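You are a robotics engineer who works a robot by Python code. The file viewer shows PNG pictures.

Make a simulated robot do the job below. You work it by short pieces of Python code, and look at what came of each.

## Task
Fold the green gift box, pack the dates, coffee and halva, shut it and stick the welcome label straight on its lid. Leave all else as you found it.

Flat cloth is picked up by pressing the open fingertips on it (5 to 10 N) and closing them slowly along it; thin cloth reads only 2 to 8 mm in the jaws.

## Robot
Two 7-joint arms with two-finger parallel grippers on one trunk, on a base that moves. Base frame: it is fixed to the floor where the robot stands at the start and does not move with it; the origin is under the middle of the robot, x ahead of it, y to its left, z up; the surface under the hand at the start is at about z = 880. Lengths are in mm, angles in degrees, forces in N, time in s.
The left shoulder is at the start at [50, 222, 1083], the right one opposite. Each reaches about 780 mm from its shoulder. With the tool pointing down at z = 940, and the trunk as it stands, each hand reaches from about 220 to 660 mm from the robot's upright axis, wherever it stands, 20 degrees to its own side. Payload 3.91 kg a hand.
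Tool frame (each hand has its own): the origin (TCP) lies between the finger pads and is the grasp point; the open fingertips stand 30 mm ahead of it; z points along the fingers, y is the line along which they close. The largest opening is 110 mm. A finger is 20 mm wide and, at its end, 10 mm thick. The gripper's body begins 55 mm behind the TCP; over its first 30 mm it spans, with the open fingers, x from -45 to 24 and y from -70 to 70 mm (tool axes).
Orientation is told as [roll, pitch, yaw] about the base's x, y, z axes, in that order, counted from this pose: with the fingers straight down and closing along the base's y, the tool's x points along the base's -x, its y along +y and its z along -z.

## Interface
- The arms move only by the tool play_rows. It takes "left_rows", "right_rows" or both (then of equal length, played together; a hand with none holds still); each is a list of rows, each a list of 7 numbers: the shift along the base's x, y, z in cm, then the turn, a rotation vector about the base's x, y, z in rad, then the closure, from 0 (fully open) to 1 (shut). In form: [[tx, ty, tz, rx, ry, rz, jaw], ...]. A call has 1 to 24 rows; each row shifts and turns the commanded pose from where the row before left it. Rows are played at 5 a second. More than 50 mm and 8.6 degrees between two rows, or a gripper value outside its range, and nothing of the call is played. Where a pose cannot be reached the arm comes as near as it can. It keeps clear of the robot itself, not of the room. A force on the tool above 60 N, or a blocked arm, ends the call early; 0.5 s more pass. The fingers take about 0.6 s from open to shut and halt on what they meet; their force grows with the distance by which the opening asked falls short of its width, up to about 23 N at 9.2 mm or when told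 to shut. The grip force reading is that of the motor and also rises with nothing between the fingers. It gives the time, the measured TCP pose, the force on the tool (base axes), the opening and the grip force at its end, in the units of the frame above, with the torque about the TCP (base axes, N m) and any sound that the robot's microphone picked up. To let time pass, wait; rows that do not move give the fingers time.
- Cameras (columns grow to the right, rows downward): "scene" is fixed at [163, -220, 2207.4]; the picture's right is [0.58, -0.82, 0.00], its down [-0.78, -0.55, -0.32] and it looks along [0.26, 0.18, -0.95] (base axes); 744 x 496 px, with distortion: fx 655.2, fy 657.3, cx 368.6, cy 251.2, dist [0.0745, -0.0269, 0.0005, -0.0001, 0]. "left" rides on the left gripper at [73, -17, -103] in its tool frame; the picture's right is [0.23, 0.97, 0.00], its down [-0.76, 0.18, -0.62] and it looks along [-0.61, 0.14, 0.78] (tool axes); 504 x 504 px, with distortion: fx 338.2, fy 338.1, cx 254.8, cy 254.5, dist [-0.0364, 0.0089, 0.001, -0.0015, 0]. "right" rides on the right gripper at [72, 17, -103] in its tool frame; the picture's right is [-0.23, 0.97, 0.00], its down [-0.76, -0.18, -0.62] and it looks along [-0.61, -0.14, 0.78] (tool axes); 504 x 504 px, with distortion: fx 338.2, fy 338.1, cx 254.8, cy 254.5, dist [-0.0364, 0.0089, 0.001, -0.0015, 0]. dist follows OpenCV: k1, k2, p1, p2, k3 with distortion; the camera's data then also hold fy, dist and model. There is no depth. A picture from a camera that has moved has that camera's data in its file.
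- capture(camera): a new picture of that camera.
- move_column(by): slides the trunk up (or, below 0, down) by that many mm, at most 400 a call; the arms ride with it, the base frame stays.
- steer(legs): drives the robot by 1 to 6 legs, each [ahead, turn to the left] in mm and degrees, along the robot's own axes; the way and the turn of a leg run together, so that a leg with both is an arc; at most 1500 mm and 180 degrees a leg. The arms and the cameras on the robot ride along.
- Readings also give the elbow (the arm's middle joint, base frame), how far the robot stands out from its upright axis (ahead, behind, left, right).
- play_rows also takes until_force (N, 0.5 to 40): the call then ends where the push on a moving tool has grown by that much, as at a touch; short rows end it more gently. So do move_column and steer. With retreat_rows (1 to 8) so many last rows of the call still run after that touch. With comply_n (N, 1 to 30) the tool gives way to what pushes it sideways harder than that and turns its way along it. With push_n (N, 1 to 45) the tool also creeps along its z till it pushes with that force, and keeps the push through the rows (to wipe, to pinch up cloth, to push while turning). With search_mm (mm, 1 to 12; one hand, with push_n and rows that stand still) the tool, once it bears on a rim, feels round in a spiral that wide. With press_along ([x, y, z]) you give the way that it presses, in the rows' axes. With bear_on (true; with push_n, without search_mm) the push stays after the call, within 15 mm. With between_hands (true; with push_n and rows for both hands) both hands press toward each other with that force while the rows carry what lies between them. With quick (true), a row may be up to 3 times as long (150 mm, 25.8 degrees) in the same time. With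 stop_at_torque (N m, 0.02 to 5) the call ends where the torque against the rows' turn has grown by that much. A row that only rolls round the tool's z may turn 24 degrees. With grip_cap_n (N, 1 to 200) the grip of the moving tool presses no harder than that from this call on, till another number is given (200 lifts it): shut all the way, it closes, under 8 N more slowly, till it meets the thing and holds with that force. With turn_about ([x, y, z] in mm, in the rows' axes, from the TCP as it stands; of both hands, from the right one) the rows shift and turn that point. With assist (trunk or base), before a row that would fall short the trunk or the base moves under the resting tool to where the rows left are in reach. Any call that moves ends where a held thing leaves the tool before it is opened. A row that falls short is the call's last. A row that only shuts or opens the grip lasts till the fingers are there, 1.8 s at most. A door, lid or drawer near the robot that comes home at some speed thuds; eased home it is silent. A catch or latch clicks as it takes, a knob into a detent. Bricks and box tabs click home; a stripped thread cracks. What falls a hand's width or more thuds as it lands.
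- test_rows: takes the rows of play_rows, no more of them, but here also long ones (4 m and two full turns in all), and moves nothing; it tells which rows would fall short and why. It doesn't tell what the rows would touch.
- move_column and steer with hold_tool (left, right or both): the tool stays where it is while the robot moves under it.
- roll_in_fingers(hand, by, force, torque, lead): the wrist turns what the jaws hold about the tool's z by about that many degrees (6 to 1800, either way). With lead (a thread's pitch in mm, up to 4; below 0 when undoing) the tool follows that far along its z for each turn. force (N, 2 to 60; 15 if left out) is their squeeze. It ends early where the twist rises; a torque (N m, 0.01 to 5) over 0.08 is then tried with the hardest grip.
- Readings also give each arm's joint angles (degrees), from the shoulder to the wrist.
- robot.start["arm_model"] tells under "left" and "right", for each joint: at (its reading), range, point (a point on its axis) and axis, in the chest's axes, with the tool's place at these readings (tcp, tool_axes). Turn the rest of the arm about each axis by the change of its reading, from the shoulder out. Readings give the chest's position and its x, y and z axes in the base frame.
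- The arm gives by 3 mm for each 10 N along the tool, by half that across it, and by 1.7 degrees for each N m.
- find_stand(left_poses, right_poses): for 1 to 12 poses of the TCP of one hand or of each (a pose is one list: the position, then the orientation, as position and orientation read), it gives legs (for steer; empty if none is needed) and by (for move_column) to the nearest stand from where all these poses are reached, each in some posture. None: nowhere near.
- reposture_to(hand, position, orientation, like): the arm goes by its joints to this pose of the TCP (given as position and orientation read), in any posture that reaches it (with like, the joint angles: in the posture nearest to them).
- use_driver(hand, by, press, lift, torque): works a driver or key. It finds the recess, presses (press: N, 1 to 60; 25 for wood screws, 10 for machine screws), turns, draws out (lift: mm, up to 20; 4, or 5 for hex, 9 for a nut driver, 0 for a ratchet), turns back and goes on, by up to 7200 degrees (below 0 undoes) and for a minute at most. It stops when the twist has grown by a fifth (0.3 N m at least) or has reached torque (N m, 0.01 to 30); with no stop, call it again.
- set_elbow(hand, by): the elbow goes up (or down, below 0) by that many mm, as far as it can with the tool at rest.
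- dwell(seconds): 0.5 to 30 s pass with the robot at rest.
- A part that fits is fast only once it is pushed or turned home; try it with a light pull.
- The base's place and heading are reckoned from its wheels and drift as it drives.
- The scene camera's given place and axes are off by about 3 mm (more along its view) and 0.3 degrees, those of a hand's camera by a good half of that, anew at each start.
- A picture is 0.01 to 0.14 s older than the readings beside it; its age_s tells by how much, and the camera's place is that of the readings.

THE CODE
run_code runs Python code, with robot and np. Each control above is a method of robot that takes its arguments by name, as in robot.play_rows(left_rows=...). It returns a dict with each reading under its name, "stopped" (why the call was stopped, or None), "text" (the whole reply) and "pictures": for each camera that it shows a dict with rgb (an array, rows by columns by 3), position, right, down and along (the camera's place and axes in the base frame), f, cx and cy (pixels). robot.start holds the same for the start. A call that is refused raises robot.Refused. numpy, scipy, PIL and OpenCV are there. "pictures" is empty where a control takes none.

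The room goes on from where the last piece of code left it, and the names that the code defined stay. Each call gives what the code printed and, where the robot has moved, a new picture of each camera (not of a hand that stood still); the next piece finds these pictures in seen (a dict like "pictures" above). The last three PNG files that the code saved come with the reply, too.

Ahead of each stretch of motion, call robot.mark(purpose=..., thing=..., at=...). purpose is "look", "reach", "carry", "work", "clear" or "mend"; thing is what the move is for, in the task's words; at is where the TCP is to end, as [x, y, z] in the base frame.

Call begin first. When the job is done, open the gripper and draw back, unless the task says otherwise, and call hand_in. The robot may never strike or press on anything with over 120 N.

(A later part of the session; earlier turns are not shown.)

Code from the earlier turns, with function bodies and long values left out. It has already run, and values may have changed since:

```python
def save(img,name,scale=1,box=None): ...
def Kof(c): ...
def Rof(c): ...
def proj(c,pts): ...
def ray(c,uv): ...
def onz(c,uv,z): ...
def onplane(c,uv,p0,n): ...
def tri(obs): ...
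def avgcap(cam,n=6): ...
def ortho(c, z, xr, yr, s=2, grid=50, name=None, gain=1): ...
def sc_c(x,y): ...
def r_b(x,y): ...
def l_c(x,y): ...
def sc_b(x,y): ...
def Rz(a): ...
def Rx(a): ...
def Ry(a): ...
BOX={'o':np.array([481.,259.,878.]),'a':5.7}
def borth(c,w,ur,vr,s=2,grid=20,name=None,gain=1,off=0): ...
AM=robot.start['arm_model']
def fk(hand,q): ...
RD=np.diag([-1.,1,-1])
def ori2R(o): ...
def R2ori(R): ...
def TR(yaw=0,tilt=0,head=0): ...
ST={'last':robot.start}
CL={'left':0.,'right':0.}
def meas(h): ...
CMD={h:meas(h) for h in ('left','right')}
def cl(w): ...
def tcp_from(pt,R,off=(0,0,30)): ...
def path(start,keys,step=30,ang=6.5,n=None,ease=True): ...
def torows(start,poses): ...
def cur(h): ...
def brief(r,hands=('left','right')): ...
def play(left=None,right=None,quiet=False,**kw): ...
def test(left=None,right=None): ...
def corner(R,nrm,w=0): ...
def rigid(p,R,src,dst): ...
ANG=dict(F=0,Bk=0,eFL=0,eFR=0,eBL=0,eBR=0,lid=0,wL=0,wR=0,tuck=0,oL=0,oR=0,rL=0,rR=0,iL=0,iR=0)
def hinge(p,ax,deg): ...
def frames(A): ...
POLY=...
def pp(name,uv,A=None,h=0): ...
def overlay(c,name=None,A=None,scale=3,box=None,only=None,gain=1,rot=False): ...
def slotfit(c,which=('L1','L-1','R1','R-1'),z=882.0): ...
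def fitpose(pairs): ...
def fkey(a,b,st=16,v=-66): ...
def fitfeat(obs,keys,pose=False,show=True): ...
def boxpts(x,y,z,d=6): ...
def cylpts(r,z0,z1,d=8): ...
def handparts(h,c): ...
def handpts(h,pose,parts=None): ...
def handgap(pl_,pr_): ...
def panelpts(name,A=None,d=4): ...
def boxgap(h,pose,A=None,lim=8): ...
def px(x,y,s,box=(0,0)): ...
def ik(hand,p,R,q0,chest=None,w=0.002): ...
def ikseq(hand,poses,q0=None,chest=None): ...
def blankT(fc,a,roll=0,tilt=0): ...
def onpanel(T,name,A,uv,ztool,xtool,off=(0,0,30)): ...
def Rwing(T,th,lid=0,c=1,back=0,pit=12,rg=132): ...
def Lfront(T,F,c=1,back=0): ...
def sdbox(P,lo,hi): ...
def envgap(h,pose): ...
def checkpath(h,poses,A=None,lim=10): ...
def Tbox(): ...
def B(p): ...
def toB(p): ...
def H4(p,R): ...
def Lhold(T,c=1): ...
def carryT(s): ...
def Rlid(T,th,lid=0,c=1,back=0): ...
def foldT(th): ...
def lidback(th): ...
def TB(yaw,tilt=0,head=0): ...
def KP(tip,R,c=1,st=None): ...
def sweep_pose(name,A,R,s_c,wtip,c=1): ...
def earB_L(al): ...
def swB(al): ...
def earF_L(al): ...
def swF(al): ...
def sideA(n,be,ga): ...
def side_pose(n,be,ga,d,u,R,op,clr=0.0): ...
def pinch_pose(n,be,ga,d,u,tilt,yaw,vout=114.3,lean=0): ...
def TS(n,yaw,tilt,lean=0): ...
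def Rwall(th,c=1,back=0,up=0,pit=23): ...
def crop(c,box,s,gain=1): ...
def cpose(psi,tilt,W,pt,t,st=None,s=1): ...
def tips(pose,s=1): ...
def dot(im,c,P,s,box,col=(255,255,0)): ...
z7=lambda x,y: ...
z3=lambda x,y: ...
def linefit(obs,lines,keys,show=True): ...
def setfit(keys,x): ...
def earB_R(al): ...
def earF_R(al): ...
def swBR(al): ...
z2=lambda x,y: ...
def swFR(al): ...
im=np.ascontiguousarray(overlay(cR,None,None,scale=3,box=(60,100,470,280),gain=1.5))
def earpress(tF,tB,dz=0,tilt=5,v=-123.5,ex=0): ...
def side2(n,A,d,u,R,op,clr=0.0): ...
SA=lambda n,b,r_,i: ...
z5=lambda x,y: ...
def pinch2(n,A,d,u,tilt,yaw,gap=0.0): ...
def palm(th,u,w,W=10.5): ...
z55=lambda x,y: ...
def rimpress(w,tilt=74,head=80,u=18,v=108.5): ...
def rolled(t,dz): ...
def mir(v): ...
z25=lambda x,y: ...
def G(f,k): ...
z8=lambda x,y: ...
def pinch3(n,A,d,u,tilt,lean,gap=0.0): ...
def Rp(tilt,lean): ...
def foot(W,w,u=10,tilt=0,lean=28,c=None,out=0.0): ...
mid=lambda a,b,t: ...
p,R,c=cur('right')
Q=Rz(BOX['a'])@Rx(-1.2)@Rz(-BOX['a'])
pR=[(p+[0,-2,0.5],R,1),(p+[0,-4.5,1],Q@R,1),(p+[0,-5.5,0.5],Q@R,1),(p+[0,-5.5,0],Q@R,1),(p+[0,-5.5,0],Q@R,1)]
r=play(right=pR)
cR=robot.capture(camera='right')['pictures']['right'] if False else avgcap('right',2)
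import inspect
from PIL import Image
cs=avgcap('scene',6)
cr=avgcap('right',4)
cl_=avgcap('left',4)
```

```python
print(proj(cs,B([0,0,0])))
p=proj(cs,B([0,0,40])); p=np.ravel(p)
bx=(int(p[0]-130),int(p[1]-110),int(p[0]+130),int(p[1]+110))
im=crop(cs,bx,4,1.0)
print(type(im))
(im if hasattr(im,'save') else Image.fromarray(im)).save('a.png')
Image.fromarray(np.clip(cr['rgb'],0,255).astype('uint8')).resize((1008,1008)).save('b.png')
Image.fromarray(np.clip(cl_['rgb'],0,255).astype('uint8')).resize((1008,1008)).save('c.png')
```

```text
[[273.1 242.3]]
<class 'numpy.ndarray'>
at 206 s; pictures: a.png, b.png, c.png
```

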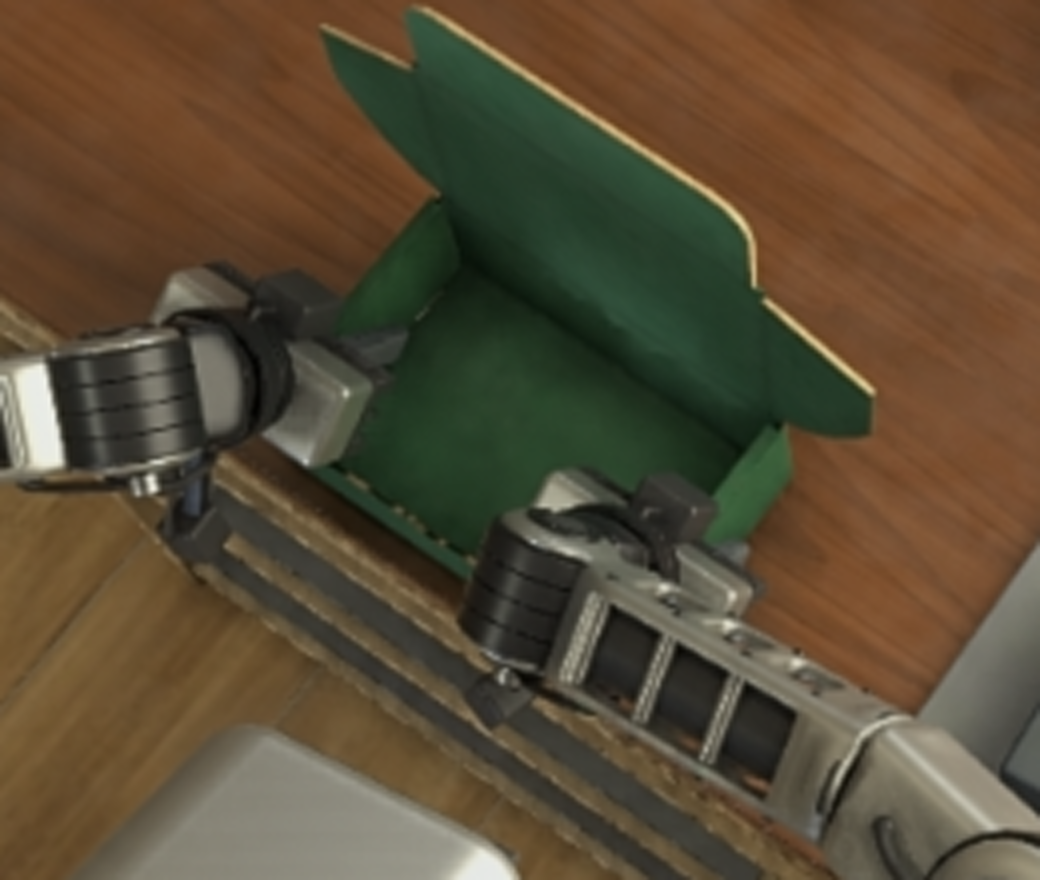

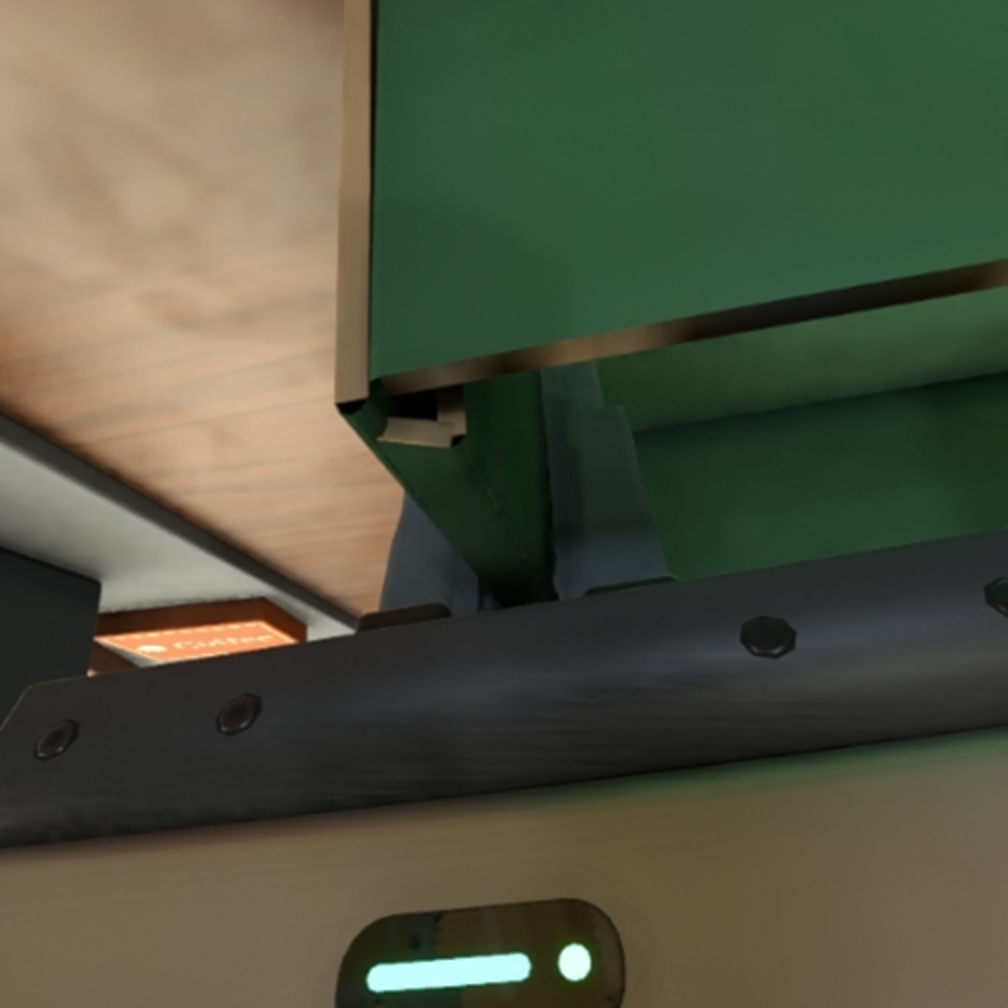

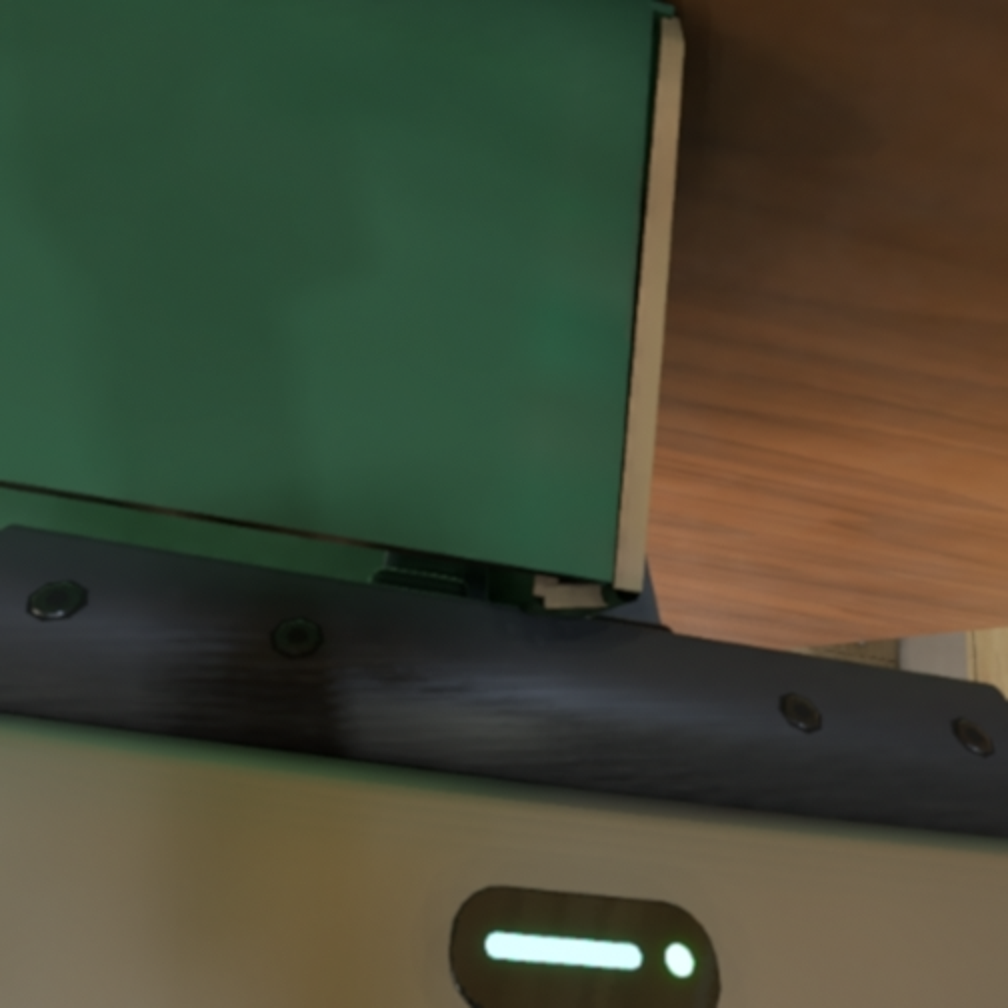

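```python
robot.mark(purpose='work',thing='right side wall of the gift box: press the tabs home',at=[426,103,914])
p,R=CMD['right']
poses=[(p+np.array([0,0,-2.5*(i+1)]),R,1) for i in range(8)]
import inspect
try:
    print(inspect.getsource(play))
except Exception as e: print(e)
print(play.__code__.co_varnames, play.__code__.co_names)
print(type(cur('right')), cur('right'))
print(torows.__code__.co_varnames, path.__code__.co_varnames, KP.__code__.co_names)
k=KP([17,-110,19],R); print(k)
```

```text
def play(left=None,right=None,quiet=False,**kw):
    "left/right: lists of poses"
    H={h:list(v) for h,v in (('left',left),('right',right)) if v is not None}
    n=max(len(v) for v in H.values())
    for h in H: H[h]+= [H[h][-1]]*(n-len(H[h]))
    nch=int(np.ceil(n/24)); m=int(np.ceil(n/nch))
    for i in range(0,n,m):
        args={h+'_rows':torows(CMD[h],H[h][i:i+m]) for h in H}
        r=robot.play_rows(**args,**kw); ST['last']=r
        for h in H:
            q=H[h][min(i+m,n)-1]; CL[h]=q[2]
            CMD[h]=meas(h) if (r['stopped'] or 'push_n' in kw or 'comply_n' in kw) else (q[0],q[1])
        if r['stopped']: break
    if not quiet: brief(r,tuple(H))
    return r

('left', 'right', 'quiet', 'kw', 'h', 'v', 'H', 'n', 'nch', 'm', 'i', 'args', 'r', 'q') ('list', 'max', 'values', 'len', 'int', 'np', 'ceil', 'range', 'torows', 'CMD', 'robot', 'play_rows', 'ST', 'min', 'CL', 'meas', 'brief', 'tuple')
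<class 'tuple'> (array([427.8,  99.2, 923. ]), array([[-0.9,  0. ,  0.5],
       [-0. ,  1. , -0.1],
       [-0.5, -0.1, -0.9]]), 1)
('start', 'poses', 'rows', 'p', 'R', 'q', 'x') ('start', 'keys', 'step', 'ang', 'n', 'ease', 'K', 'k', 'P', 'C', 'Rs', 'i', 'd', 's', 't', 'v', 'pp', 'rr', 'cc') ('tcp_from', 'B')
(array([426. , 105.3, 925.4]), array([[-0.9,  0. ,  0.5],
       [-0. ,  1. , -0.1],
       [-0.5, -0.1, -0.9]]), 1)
at 206 s; pictures: none, as the robot has not moved
```

```python
r=play(right=poses)
print(toB(tips(meas('right'))[0]) if False else '')
```

```text
t 207.9 stopped: None
  right tcp [426.6 103.  918.8] ori [-1.6, -27.9, 1.1] tipB [  17.6 -111.2   12.3] F [-0.5, -1.4, 32.2] T [1.03, 0.23, 0.4] w 9.7 g 22.4 err [-1.2  3.8 15.8]
     q [111.1, -7.4, -108.6, 90.9, -97.1, 73.5, -80.5] elb [324.2, -164.2, 1177.6]
  >> right joints allow a turn about the tool's z of: [280.0, -90.0]
  >> heard: click, click
  chest [-1.9, -0.9, 1079.5]
at 208 s; pictures: scene, right
```

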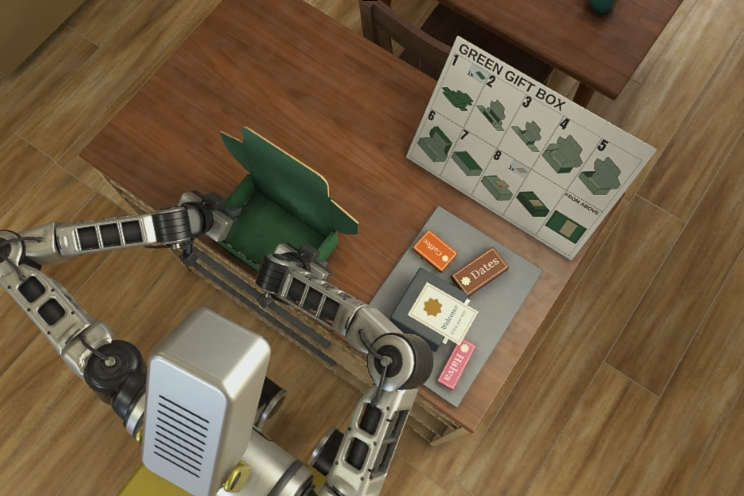

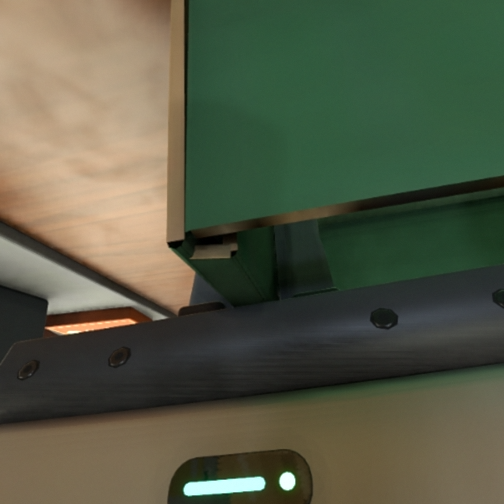

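```python
ANG.update(dict(rR=80,iR=100,eFR=90,eBR=90))
for k in ['lid','wL','tuck','F']: print(k,np.array(POLY[k]).round(1).tolist())
for h in ['left','right']:
    print(h,AM[h]['range'])
    pts=fk(h,np.array(ST['last'][h+'_joint angles']))
    print(np.round(pts[2],0).tolist(), pts[0].round(0))
    P=pts[2]; print(np.linalg.norm(P[3]-P[1]),np.linalg.norm(P[5]-P[3]),np.linalg.norm(pts[0]-P[5]))
cs=avgcap('scene',8)
Image.fromarray(crop(cs,(400,30,660,265),4)).save('a.png')
Image.fromarray(crop(cs,(360,200,550,410),5)).save('b.png')
```

```text
lid [[145.5, -102.5], [284.0, -102.5], [284.0, 102.5], [145.5, 102.5]]
wL [[147.0, 102.5], [149.0, 114.0], [157.0, 130.0], [172.0, 146.0], [190.0, 158.0], [205.0, 165.5], [255.0, 165.5], [277.0, 102.5]]
tuck [[284.0, -97.5], [331.0, -97.5], [345.0, -92.0], [351.0, -78.0], [351.0, 78.0], [345.0, 92.0], [331.0, 97.5], [284.0, 97.5]]
F [[-72.0, -110.5], [-143.5, -110.5], [-143.5, 110.5], [-72.0, 110.5]]
left [[-66.0, 170.0], [-23.0, 147.0], [-147.0, 147.0], [2.0, 144.0], [-164.0, 164.0], [-115.0, 115.0], [-172.0, 172.0]]
[[50.0, 158.0, 0.0], [50.0, 222.0, 0.0], [57.0, 311.0, -2.0], [93.0, 517.0, -5.0], [171.0, 464.0, -5.0], [306.0, 323.0, -3.0], [339.0, 323.0, -47.0]] [ 418.  324. -157.]
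298.29295695458995 288.7146948275786 190.00002647585825
right [[-66.0, 170.0], [-23.0, 147.0], [-147.0, 147.0], [2.0, 144.0], [-164.0, 164.0], [-115.0, 115.0], [-172.0, 172.0]]
[[50.0, -158.0, 0.0], [50.0, -222.0, 0.0], [133.0, -211.0, 32.0], [325.0, -165.0, 99.0], [343.0, -76.0, 74.0], [340.0, 108.0, 6.0], [366.0, 107.0, -42.0]] [ 429.  105. -162.]
298.2691612288901 288.7723126069756 189.99999626775352
at 208 s; pictures: a.png, b.png
```

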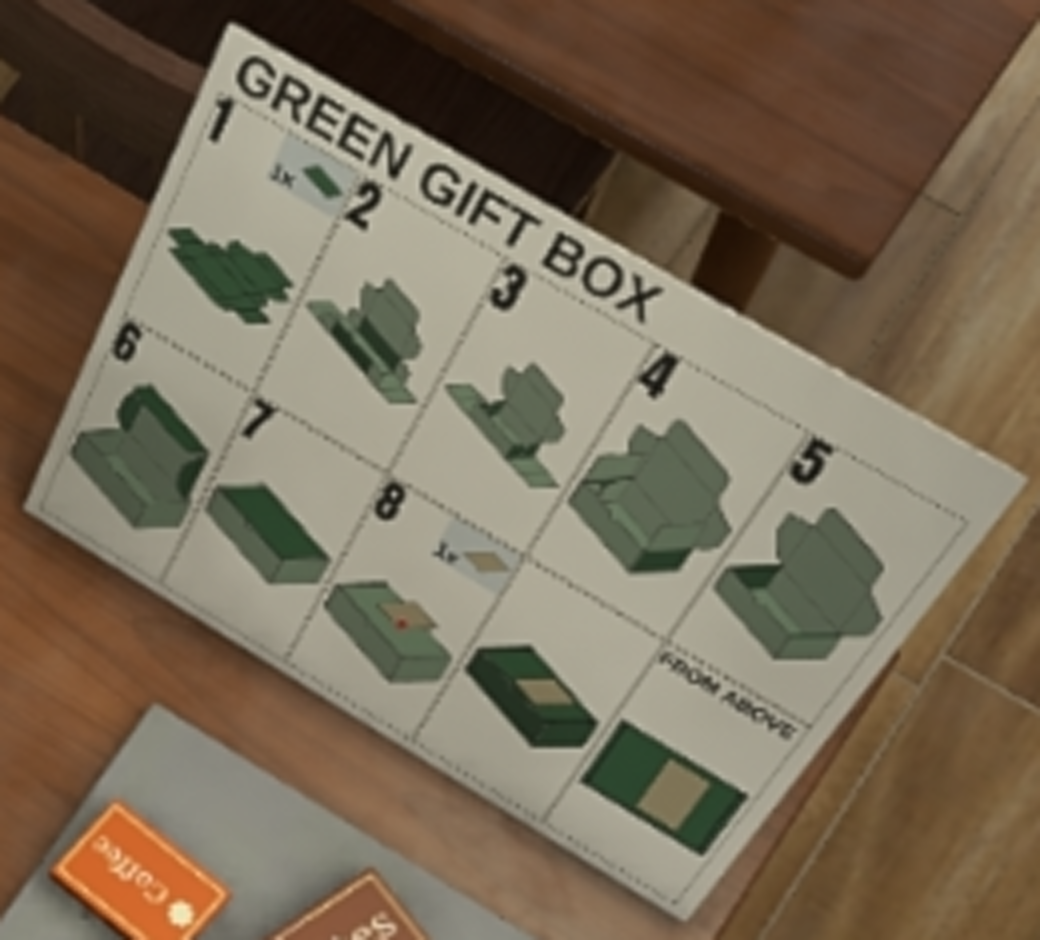

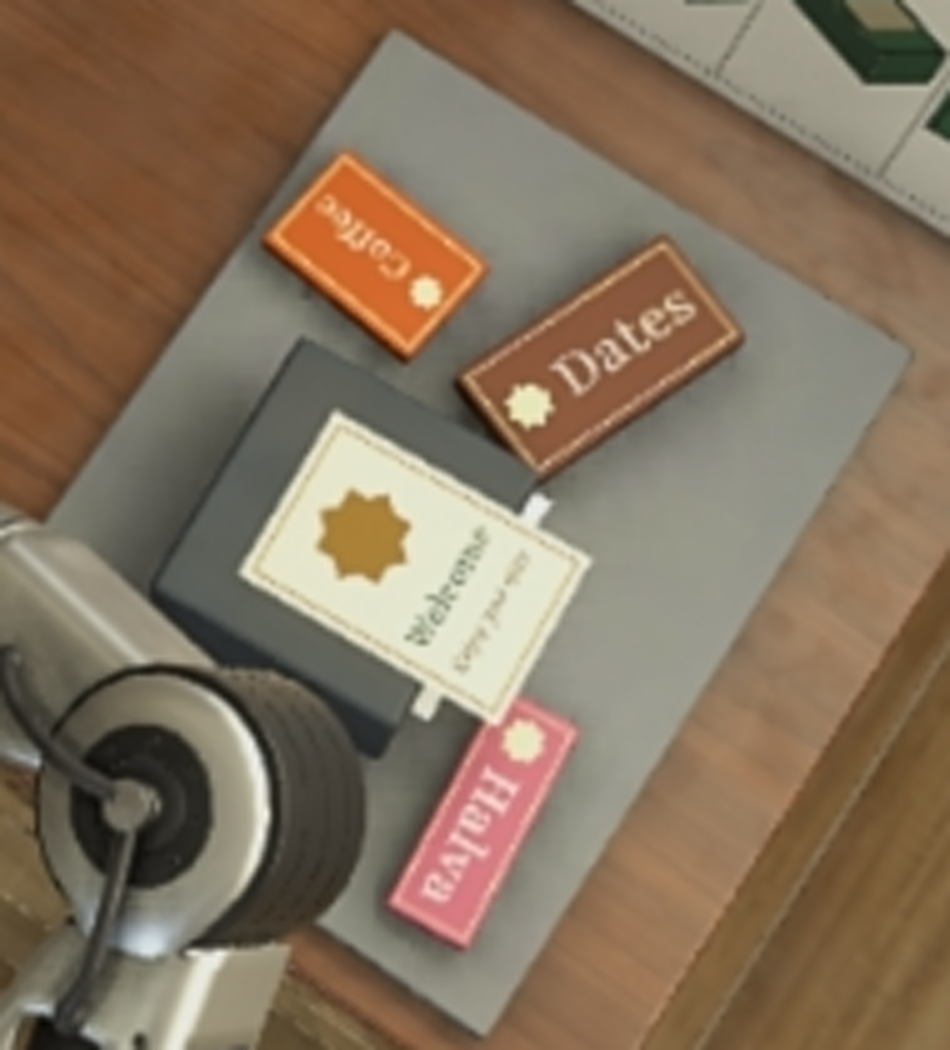

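```python
def LN(th):
    t=np.radians(th); return np.array([-np.sin(t),0,np.cos(t)]),np.array([-np.cos(t),0,-np.sin(t)])
def wingpose(s,th,al,c=1,l=95,d=40,psi=5,back=0,H=None):
    "s=+1 left; th lid angle from upright; al wing fold"
    H=np.array([75.,0,74.7]) if H is None else np.array(H,float)
    L,N=LN(th); V=np.array([0,s,0.]); a=np.radians(al); D=V*np.cos(a)+N*np.sin(a)
    tip=H+V*102.5+L*l+D*d; ps=np.radians(psi)
    z=-L*np.cos(ps)-D*np.sin(ps); x=-D*np.cos(ps)+L*np.sin(ps); y=np.cross(z,x)
    R=Rz(BOX['a'])@np.c_[x,y,z]
    return (tcp_from(B(tip-z*back),R),R,c)
def tuckpose(s,th,ga,c=1,sd=38,v=82,H=None,lag=0):
    H=np.array([75.,0,74.7]) if H is None else np.array(H,float)
    L,N=LN(th); T,_=LN(th+ga); T2,_=LN(th+ga+lag); V=np.array([0,s,0.])
    tip=H+L*138.5+T*sd+V*v; z=-V; x=-T2; y=np.cross(z,x); R=Rz(BOX['a'])@np.c_[x,y,z]
    return (tcp_from(B(tip),R),R,c)
o0=BOX['o'].copy()
def pl(p): return [float(x) for x in np.r_[p[0],R2ori(p[1])]]
for o in [(424,120),(470,120),(500,120)]:
  BOX['o'][:2]=o
  for cz in [1083,1200]:
    print('box',o,'chest',cz)
    for h,s,q0 in (('left',1,[90,50,-80,90,-90,80,20]),('right',-1,[110,0,-100,60,-90,80,30])):
        P=[wingpose(s,0,0),wingpose(s,10,50),wingpose(s,25,95),wingpose(s,55,92)]
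        if s==1: P+=[tuckpose(1,55,0),tuckpose(1,55,50),tuckpose(1,64,100)]
        ikseq(h,P,q0,chest=(0,0,cz))
BOX['o'][:]=o0
```

```text
box (424, 120) chest 1083
[104.  43. -76.  74. -81. 112. -55.] err 0.0 elb [ 274.  410. 1145.] wr [ 500.  281. 1269.]
[104.  55. -75. 104. -84. 103.   9.] err 0.0 elb [ 228.  456. 1134.] wr [ 401.  261. 1256.]
[101.  60. -73. 128. -97.  96.  70.] err 0.0 elb [ 210.  471. 1121.] wr [ 314.  218. 1215.]
[ 115.   69. -107.  144. -131.   75.   84.] err 51.9 elb [ 166.  493. 1130.] wr [ 267.  223. 1116.]
[ 102.   87. -108.  110.    1.   67.   29.] err 0.0 elb [  86.  518. 1084.] wr [ 357.  423. 1056.]
[  97.   87. -109.  111.    1.   67.  -27.] err 0.0 elb [  85.  518. 1081.] wr [ 351.  423. 1024.]
[  88.   82. -107.  105.    2.   68.  -95.] err 0.0 elb [ 110.  514. 1074.] wr [367. 423. 979.]
[110.  11. -86.  64. -73. 102. -33.] err 0.0 elb [ 327. -260. 1186.] wr [ 498.  -42. 1269.]
[115.  17. -89.  91. -78.  92.  35.] err 0.0 elb [ 312. -291. 1208.] wr [ 399.  -20. 1256.]
[118.  12. -91. 106. -92.  90. 100.] err 0.0 elb [ 311. -265. 1222.] wr [ 312.   24. 1215.]
[ 117.    2. -105.  129. -125.  100.  130.] err 0.0 elb [ 319. -214. 1211.] wr [ 207.   21. 1086.]
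box (424, 120) chest 1200
[ 93.  49. -81.  85. -85.  98. -53.] err 0.0 elb [ 261.  433. 1213.] wr [ 500.  281. 1269.]
[ 90.  61. -79. 113. -94.  89.  11.] err 0.0 elb [ 212.  473. 1204.] wr [ 401.  261. 1256.]
[  81.   64.  -77.  134. -117.   86.   74.] err 0.0 elb [ 198.  481. 1182.] wr [ 314.  218. 1215.]
[ -15.  -23.   16.  144. -164.   68.  -30.] err 29.2 elb [ -1. 111. 928.] wr [ 218.  244. 1061.]
[ 10.  18.  25. 104. -65. 109.  67.] err 0.0 elb [118. 324. 928.] wr [ 357.  423. 1056.]
[  9.  13.  29. 101. -70. 115.  13.] err 0.0 elb [114. 297. 918.] wr [ 351.  423. 1024.]
[  9.  13.  26.  92. -74. 115. -56.] err 0.0 elb [113. 298. 919.] wr [367. 423. 979.]
[101.  15. -93.  76. -77.  88. -29.] err 0.0 elb [ 337. -282. 1253.] wr [ 498.  -42. 1269.]
[103.  19. -95. 100. -91.  82.  42.] err 0.0 elb [ 331. -301. 1264.] wr [ 399.  -20. 1256.]
[  99.   12.  -95.  112. -113.   91.  107.] err 0.0 elb [ 343. -262. 1242.] wr [ 312.   24. 1215.]
[  93.   -1. -117.  124. -149.  106.  133.] err 0.0 elb [ 347. -200. 1207.] wr [ 207.   21. 1086.]
box (470, 120) chest 1083
[105.  34. -79.  57. -85. 111. -64.] err 0.0 elb [ 297.  373. 1155.] wr [ 546.  281. 1269.]
[104.  50. -77.  92. -87. 101.   3.] err 0.0 elb [ 251.  436. 1138.] wr [ 447.  261. 1256.]
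[ 100.   56.  -74.  118. -101.   94.   65.] err 0.0 elb [ 229.  458. 1119.] wr [ 360.  218. 1215.]
[  95.   70.  -93.  144. -145.   76.   84.] err 12.9 elb [ 172.  494. 1092.] wr [ 269.  222. 1092.]
[ 69.  78. -71. 100.  -4.  69.  34.] err 0.0 elb [ 128.  509. 1061.] wr [ 403.  423. 1056.]
[ 61.  78. -67. 100.  -5.  69. -20.] err 0.0 elb [ 123.  510. 1051.] wr [ 397.  423. 1024.]
[ 50.  72. -60.  94.  -9.  71. -82.] err 0.0 elb [ 138.  501. 1022.] wr [413. 423. 979.]
[109.   3. -87.  44. -75. 103. -45.] err 0.0 elb [ 331. -218. 1183.] wr [ 544.  -42. 1269.]
[113.  14. -89.  79. -80.  92.  27.] err 0.0 elb [ 320. -274. 1199.] wr [ 445.  -20. 1256.]
[114.  12. -91.  98. -96.  89.  92.] err 0.0 elb [ 319. -262. 1205.] wr [ 358.   24. 1215.]
[ 111.    7. -105.  122. -132.   96.  121.] err 0.0 elb [ 329. -239. 1186.] wr [ 253.   21. 1086.]
box (470, 120) chest 1200
[ 94.  40. -82.  69. -87.  98. -61.] err 0.0 elb [ 289.  400. 1217.] wr [ 546.  281. 1269.]
[ 90.  55. -80. 101. -96.  88.   5.] err 0.0 elb [ 238.  453. 1204.] wr [ 447.  261. 1256.]
[  81.   59.  -76.  124. -118.   84.   69.] err 0.0 elb [ 218.  467. 1177.] wr [ 360.  218. 1215.]
[  50.   68.  -70.  140. -164.   72.   79.] err 25.0 elb [ 151.  492. 1123.] wr [ 270.  229. 1113.]
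[ 14.  36.   6.  93. -54.  93.  55.] err 0.0 elb [128. 397. 971.] wr [ 403.  423. 1056.]
[ 12.  28.  12.  91. -61. 100.   4.] err 0.0 elb [125. 364. 949.] wr [ 397.  423. 1024.]
[ 15.  21.  14.  82. -70. 107. -62.] err 0.0 elb [140. 336. 939.] wr [413. 423. 979.]
[ 99.   9. -93.  59. -78.  90. -40.] err 0.0 elb [ 343. -249. 1247.] wr [ 544.  -42. 1269.]
[101.  17. -94.  89. -91.  82.  33.] err 0.0 elb [ 336. -288. 1256.] wr [ 445.  -20. 1256.]
[  97.   12.  -94.  103. -114.   88.   98.] err 0.0 elb [ 343. -264. 1232.] wr [ 358.   24. 1215.]
[  90.    5. -114.  118. -154.  100.  123.] err 0.0 elb [ 348. -229. 1194.] wr [ 253.   21. 1086.]
box (500, 120) chest 1083
[106.  26. -81.  42. -87. 110. -72.] err 0.0 elb [ 313.  337. 1163.] wr [ 576.  281. 1269.]
[104.  45. -78.  84. -89. 100.  -1.] err 0.0 elb [ 266.  420. 1141.] wr [ 477.  261. 1256.]
[  99.   53.  -75.  111. -103.   93.   61.] err 0.0 elb [ 243.  447. 1118.] wr [ 390.  218. 1215.]
[  83.   68.  -81.  141. -148.   76.   80.] err 0.0 elb [ 179.  491. 1070.] wr [ 285.  222. 1086.]
[ 33.  46.  -5.  93. -44.  85.  66.] err 0.0 elb [179. 435. 919.] wr [ 433.  423. 1056.]
[ 27.  37.   4.  93. -52.  92.  18.] err 0.0 elb [177. 403. 882.] wr [ 427.  423. 1024.]
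[ 27.  28.   9.  87. -62. 100. -45.] err 0.0 elb [187. 364. 859.] wr [443. 423. 979.]
[109.  -8. -88.  20. -78. 105. -59.] err 0.1 elb [ 325. -160. 1180.] wr [ 573.  -42. 1269.]
[112.  11. -89.  71. -82.  92.  21.] err 0.0 elb [ 325. -259. 1193.] wr [ 475.  -20. 1256.]
[112.  11. -91.  91. -98.  88.  86.] err 0.0 elb [ 324. -257. 1195.] wr [ 388.   24. 1215.]
[ 108.    9. -104.  118. -135.   94.  115.] err 0.0 elb [ 333. -250. 1172.] wr [ 283.   21. 1086.]
box (500, 120) chest 1200
[ 94.  34. -83.  57. -88.  98. -67.] err 0.0 elb [ 307.  373. 1221.] wr [ 576.  281. 1269.]
[ 90.  50. -80.  93. -96.  88.   1.] err 0.0 elb [ 255.  438. 1204.] wr [ 477.  261. 1256.]
[  81.   56.  -76.  117. -118.   83.   65.] err 0.0 elb [ 232.  457. 1175.] wr [ 390.  218. 1215.]
[  74.   66.  -95.  134. -164.   68.   88.] err 20.0 elb [ 185.  485. 1160.] wr [ 297.  224. 1108.]
[ 21.  42.  -6.  86. -48.  89.  49.] err 0.0 elb [150. 418. 999.] wr [ 433.  423. 1056.]
[ 18.  34.   1.  84. -56.  95.  -1.] err 0.0 elb [145. 389. 972.] wr [ 427.  423. 1024.]
[ 21.  27.   4.  74. -65. 102. -66.] err 0.0 elb [162. 358. 959.] wr [443. 423. 979.]
[ 98.   3. -92.  44. -79.  91. -48.] err 0.0 elb [ 345. -217. 1243.] wr [ 574.  -42. 1269.]
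[100.  14. -94.  80. -91.  82.  27.] err 0.0 elb [ 339. -275. 1251.] wr [ 475.  -20. 1256.]
[  96.   11.  -93.   97. -115.   86.   93.] err 0.0 elb [ 344. -262. 1227.] wr [ 388.   24. 1215.]
[  89.    7. -112.  113. -156.   95.  118.] err 0.0 elb [ 347. -242. 1186.] wr [ 283.   21. 1086.]
at 208 s; pictures: none, as the robot has not moved
```

```python
o0=BOX['o'].copy()
for o in [(430,108),(430,118)]:
    BOX['o'][:2]=o
    for lean in (0,10,15):
        P=[KP([0,v,5],Rp(0,lean)) for v in (58,-10,-68)]
        print(o,lean); ikseq('right',P,[110,0,-100,60,-90,80,-60],chest=(0,0,1083))
        p=P[0]; 
        t=robot.test_rows(right_rows=torows(CMD['right'],[(CMD['right'][0]+[0,0,100],CMD['right'][1],1),(p[0]+[0,0,110],p[1],1),(p[0],p[1],1)]))
        print('   ',t['text'][:300])
BOX['o'][:2]=(430,110)
for cz in (1083,1125):
  for h,s,q0 in (('left',1,[90,50,-80,90,-90,80,20]),('right',-1,[110,0,-100,60,-90,80,30])):
    P=[wingpose(s,0,0,psi=0,back=30),wingpose(s,0,0,psi=0),wingpose(s,8,50,psi=0),wingpose(s,15,95,psi=0),wingpose(s,42,92,psi=0),wingpose(s,42,92,psi=0,back=30)]
    if s==1: P+=[tuckpose(1,42,0),tuckpose(1,50,50),tuckpose(1,64,100)]
    print(cz,h); ikseq(h,P,q0,chest=(0,0,cz))
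BOX['o'][:]=o0
cs=avgcap('scene',10)
Image.fromarray(crop(cs,(400,220,520,330),8)).save('a.png')
Image.fromarray(crop(cs,(420,320,500,400),10)).save('b.png')
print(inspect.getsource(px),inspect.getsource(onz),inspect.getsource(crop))
```

```text
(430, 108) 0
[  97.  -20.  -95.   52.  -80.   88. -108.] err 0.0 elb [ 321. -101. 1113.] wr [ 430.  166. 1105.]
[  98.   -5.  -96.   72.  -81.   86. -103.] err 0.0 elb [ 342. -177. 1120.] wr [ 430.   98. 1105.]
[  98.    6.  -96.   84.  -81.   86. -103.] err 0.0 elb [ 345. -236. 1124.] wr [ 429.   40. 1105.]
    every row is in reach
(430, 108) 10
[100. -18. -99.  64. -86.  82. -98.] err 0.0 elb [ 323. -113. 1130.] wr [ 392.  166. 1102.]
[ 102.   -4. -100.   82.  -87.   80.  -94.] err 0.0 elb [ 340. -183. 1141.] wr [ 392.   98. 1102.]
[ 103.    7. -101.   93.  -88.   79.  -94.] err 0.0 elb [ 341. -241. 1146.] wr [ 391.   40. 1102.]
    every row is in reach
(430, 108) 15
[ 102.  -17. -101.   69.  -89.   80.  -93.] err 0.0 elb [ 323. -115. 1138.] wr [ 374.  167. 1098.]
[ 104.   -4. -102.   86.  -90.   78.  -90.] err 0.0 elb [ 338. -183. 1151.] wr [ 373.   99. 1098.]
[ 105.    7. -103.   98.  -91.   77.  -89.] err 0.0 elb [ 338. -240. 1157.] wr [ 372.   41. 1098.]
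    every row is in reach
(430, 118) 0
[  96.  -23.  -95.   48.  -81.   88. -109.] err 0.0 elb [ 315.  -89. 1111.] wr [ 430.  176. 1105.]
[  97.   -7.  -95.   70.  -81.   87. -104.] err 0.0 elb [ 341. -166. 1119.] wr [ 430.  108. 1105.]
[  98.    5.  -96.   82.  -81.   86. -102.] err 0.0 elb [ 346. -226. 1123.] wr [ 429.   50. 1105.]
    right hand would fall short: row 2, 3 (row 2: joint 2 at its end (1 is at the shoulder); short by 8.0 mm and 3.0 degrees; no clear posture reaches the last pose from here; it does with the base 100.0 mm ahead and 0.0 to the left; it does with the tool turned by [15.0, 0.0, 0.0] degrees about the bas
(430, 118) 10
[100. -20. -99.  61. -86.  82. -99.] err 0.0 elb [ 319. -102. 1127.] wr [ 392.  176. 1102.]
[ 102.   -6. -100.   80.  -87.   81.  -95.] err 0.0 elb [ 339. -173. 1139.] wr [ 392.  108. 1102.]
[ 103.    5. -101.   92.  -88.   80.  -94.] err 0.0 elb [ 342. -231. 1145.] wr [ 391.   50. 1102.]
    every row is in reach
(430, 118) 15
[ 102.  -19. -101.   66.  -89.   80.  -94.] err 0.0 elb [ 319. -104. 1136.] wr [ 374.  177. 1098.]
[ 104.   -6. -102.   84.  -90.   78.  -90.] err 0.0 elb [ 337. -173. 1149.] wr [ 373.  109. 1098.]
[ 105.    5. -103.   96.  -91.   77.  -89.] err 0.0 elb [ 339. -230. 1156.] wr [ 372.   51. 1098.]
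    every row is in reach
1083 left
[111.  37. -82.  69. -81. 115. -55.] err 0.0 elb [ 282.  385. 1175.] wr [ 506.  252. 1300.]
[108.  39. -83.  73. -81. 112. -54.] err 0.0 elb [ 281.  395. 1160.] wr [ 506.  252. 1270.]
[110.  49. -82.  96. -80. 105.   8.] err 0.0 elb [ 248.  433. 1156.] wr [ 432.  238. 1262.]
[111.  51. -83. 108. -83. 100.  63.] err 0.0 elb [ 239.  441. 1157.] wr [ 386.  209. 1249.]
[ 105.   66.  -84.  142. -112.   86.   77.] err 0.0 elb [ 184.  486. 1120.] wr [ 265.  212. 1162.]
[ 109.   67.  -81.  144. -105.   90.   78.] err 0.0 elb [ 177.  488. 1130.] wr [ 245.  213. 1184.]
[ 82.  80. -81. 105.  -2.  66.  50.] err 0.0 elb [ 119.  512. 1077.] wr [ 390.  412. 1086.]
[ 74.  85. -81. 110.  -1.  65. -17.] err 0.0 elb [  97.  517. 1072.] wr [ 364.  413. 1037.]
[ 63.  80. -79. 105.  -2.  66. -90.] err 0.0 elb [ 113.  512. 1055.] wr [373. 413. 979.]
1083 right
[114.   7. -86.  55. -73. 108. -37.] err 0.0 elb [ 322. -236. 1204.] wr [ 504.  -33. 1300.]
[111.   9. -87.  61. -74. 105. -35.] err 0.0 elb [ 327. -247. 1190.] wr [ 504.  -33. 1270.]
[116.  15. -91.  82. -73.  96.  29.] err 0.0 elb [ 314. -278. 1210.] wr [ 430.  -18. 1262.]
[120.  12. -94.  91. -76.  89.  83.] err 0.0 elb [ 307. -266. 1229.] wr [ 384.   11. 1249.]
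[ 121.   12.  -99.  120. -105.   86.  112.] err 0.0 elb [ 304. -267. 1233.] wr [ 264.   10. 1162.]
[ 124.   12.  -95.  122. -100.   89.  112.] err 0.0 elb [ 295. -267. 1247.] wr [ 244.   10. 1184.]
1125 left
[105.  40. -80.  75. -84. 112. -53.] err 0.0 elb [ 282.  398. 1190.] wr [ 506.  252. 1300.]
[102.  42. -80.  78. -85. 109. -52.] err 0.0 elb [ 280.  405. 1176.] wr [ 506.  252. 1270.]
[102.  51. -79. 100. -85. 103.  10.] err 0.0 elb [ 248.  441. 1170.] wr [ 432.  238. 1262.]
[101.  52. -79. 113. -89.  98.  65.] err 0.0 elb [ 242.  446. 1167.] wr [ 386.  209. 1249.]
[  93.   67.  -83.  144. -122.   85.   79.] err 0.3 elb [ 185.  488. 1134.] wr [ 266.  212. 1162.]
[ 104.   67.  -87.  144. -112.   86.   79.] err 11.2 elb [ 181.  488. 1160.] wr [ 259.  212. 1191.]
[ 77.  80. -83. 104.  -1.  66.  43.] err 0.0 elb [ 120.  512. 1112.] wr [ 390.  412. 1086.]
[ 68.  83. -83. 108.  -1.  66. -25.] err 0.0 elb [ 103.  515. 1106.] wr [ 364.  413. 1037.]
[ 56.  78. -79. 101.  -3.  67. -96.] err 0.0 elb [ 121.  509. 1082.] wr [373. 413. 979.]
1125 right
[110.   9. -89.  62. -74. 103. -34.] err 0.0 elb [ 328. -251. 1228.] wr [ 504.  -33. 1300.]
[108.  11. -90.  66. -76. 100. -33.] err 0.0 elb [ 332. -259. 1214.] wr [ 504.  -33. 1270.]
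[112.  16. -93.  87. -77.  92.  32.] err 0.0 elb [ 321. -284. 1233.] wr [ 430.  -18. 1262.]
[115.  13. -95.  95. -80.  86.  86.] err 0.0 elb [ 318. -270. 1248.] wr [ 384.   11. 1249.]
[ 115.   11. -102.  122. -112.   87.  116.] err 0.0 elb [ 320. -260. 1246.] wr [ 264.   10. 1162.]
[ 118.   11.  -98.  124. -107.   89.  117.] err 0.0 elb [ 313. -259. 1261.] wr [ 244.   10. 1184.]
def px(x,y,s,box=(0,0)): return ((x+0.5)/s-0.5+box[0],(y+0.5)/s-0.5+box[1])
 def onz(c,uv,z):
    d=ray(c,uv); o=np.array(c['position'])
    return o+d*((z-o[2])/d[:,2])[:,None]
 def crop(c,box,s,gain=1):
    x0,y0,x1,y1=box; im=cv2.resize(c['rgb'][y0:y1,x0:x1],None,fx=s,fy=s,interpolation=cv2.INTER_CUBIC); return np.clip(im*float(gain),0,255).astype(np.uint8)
at 208 s; pictures: scene, a.png, b.png
```

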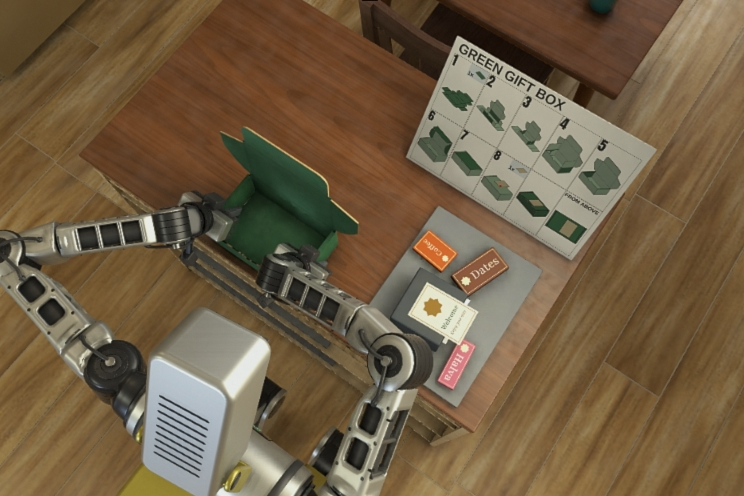

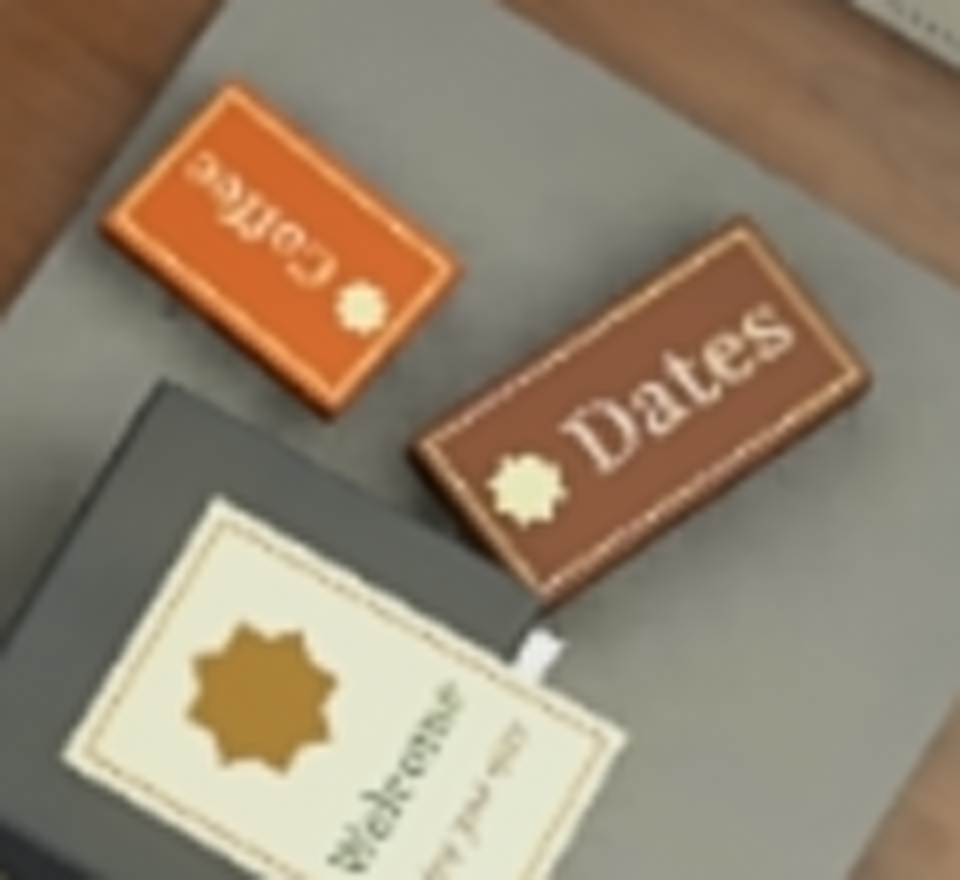

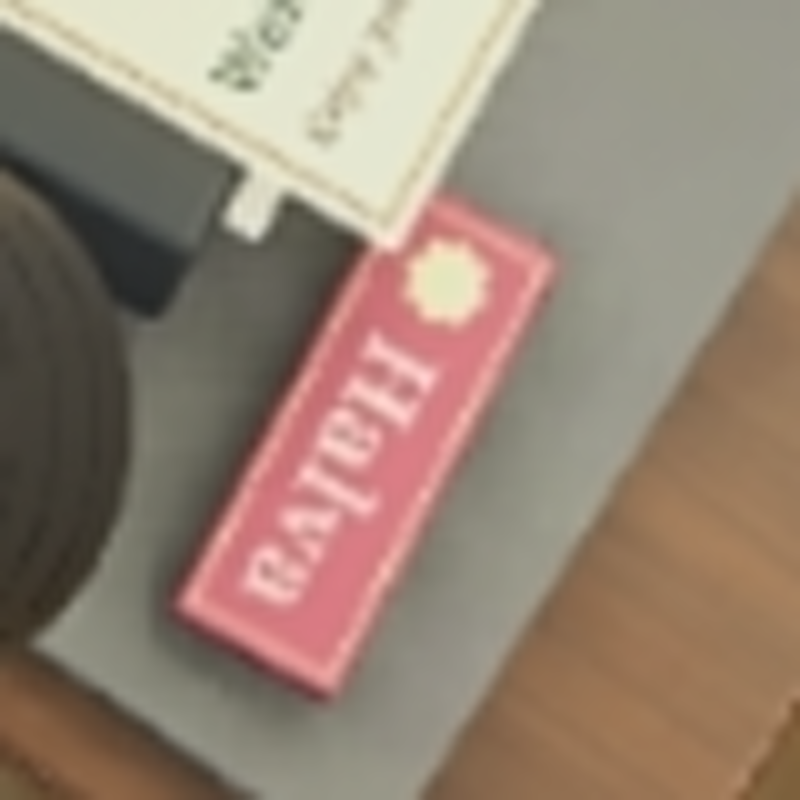

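```python
def rect(c,pts,z):
    P=onz(c,np.array(pts,float),z); ctr=P.mean(0)
    e1=(P[1]-P[0]+P[2]-P[3])/2; e2=(P[3]-P[0]+P[2]-P[1])/2
    print('ctr',ctr.round(1),'e1',round(np.linalg.norm(e1),1),round(np.degrees(np.arctan2(e1[1],e1[0])),1),'e2',round(np.linalg.norm(e2),1),round(np.degrees(np.arctan2(e2[1],e2[0])),1))
    return ctr
cof=rect(cs,[px(*p,8,(400,220)) for p in [(232,76),(466,268),(334,408),(103,216)]],896)
dat=rect(cs,[px(*p,8,(400,220)) for p in [(742,214),(873,374),(545,601),(414,443)]],896)
hal=rect(cs,[px(*p,10,(420,320)) for p in [(557,262),(334,692),(177,602),(400,172)]],896)
def RG(yaw,lean): return Rz(yaw)@Ry(-lean)@RD
def KW(tip,R,c,st=None):
    k=(tcp_from(tip,R),R,c); return k+(st,) if st else k
pm,Rm=meas('right'); R0=Rp(0,28)
k1=(pm+[0,0.5,1.5],R0,1,8)
k2=(pm+[0,0.5,2],R0,cl(32))
zt=R0[:,2]
k3=(pm+[0,0,2]-zt*50,R0,cl(34),25)
k4=(pm+[0,0,2]-zt*100,Rp(0,24),cl(36),32)
k5=KW([415,-40,1005],RG(-6,16),cl(55),42)
k6=KW([520,-160,1010],RG(-16,10),cl(75),42)
k7=KW([615,-180,975],RG(-21,8),cl(80),35)
Pr=path(cur('right'),[k1],ease=False)+[k2,k2]+path(k2,[k3,k4,k5,k6,k7])
print(len(Pr)); 
for i,q in enumerate(Pr): print(i,(q[0]+q[1][:,2]*30).round(0),round(q[2],2),envgap('right',q),boxgap('right',q,lim=6)[0])
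```

```text
ctr [604.3 -80.7 896. ] e1 79.9 -96.7 e2 52.7 172.6
ctr [ 620.3 -182.4  896. ] e1 53.5 -108.6 e2 108.0 160.1
ctr [ 431.1 -244.9  896. ] e1 97.6 -174.4 e2 35.1 95.0
21
0 [441. 100. 882.] 1.0 {'stand': 117, 'table': -3, 'tray': 82, 'card': 306} [('finger', 'base', 1.1), ('finger', 'eFR', 0.8), ('body', 'eFR', 0.7), ('finger', 'eBR', 0.7), ('finger', 'oR', 0.3), ('body', 'oR', 2.0), ('finger', 'rR', 1.4), ('body', 'rR', 1.0), ('finger', 'iR', 0.5), ('body', 'iR', 0.9)]
1 [441. 101. 888.] 1.0 {'stand': 118, 'table': 3, 'tray': 86, 'card': 306} [('finger', 'base', 2.8), ('finger', 'eFR', 0.4), ('body', 'eFR', 1.5), ('finger', 'eBR', 0.4), ('finger', 'oR', 1.1), ('body', 'oR', 2.6), ('finger', 'rR', 1.1), ('body', 'rR', 1.4), ('finger', 'iR', 0.9), ('body', 'iR', 1.5)]
2 [441. 103. 894.] 1.0 {'stand': 119, 'table': 9, 'tray': 89, 'card': 307} [('finger', 'eFR', 1.1), ('finger', 'eBR', 1.0), ('finger', 'oR', 0.7), ('body', 'oR', 4.0), ('finger', 'rR', 0.4), ('body', 'rR', 1.9), ('finger', 'iR', 0.4), ('body', 'iR', 2.0)]
3 [441. 103. 894.] 0.71 {'stand': 119, 'table': 10, 'tray': 89, 'card': 307} [('body', 'oR', 4.4), ('body', 'rR', 2.4), ('body', 'iR', 2.4)]
4 [441. 103. 894.] 0.71 {'stand': 119, 'table': 10, 'tray': 89, 'card': 307} [('body', 'oR', 4.4), ('body', 'rR', 2.4), ('body', 'iR', 2.4)]
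5 [435. 103. 905.] 0.7 {'stand': 121, 'table': 20, 'tray': 96, 'card': 313} []
6 [424. 103. 926.] 0.7 {'stand': 128, 'table': 41, 'tray': 107, 'card': 327} []
7 [410. 103. 951.] 0.69 {'stand': 142, 'table': 66, 'tray': 114, 'card': 346} []
8 [393. 103. 979.] 0.68 {'stand': 156, 'table': 94, 'tray': 127, 'card': 369} []
9 [393.  91. 990.] 0.64 {'stand': 143, 'table': 106, 'tray': 124, 'card': 371} []
10 [398.  50. 997.] 0.59 {'stand': 104, 'table': 114, 'tray': 104, 'card': 367} []
11 [ 406.   -1. 1002.] 0.54 {'stand': 61, 'table': 119, 'tray': 99, 'card': 360} []
12 [ 416.  -43. 1005.] 0.5 {'stand': 45, 'table': 122, 'tray': 102, 'card': 350} []
13 [ 434.  -79. 1007.] 0.45 {'stand': 45, 'table': 125, 'tray': 105, 'card': 333} []
14 [ 461. -114. 1009.] 0.41 {'stand': 46, 'table': 126, 'tray': 106, 'card': 307} []
15 [ 491. -143. 1010.] 0.36 {'stand': 48, 'table': 128, 'tray': 108, 'card': 278} []
16 [ 521. -160. 1010.] 0.32 {'stand': 48, 'table': 128, 'tray': 108, 'card': 250} []
17 [ 550. -170. 1005.] 0.3 {'stand': 43, 'table': 123, 'tray': 103, 'card': 221} []
18 [ 580. -177.  993.] 0.29 {'stand': 32, 'table': 111, 'tray': 91, 'card': 187} []
19 [ 604. -180.  981.] 0.28 {'stand': 35, 'table': 99, 'tray': 79, 'card': 160} []
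20 [ 615. -180.  975.] 0.27 {'stand': 42, 'table': 94, 'tray': 74, 'card': 147} []
at 208 s; pictures: none, as the robot has not moved
```

```python
pl_,Rl=meas('left'); print(pl_,ST['last']['left_contact_force'])
l1=(np.array([pl_[0],pl_[1]-0.5,pl_[2]+0.3]),CMD['left'][1],1)
Pl=path(cur('left'),[l1],n=3,ease=False)
Pl+=[l1]*(12-len(Pl))
l2=(l1[0]+[6,-101,0],l1[1],1)
Pl+=path(l1,[l2],n=9)
print(min(handgap(a,b)[0] for a,b in zip(Pl[::2],Pr[::2])))
test(Pl,Pr)
robot.mark(purpose='reach',thing='dates (the left hand slides the gift box nearer to them)',at=[float(x) for x in k7[0]])
r=play(Pl,Pr)
```

```text
[416.3 324.4 924. ] [4.0, 4.7, 7.6]
89.2
every row is in reach
Traceback (most recent call last):
  File "code131", line 10, in <module>
    r=play(Pl,Pr)
  File "code7", line 55, in play
    r=robot.play_rows(**args,**kw); ST['last']=r
Refused: row 12 steps farther than a row can; nothing moved
at 208 s; pictures: scene
```

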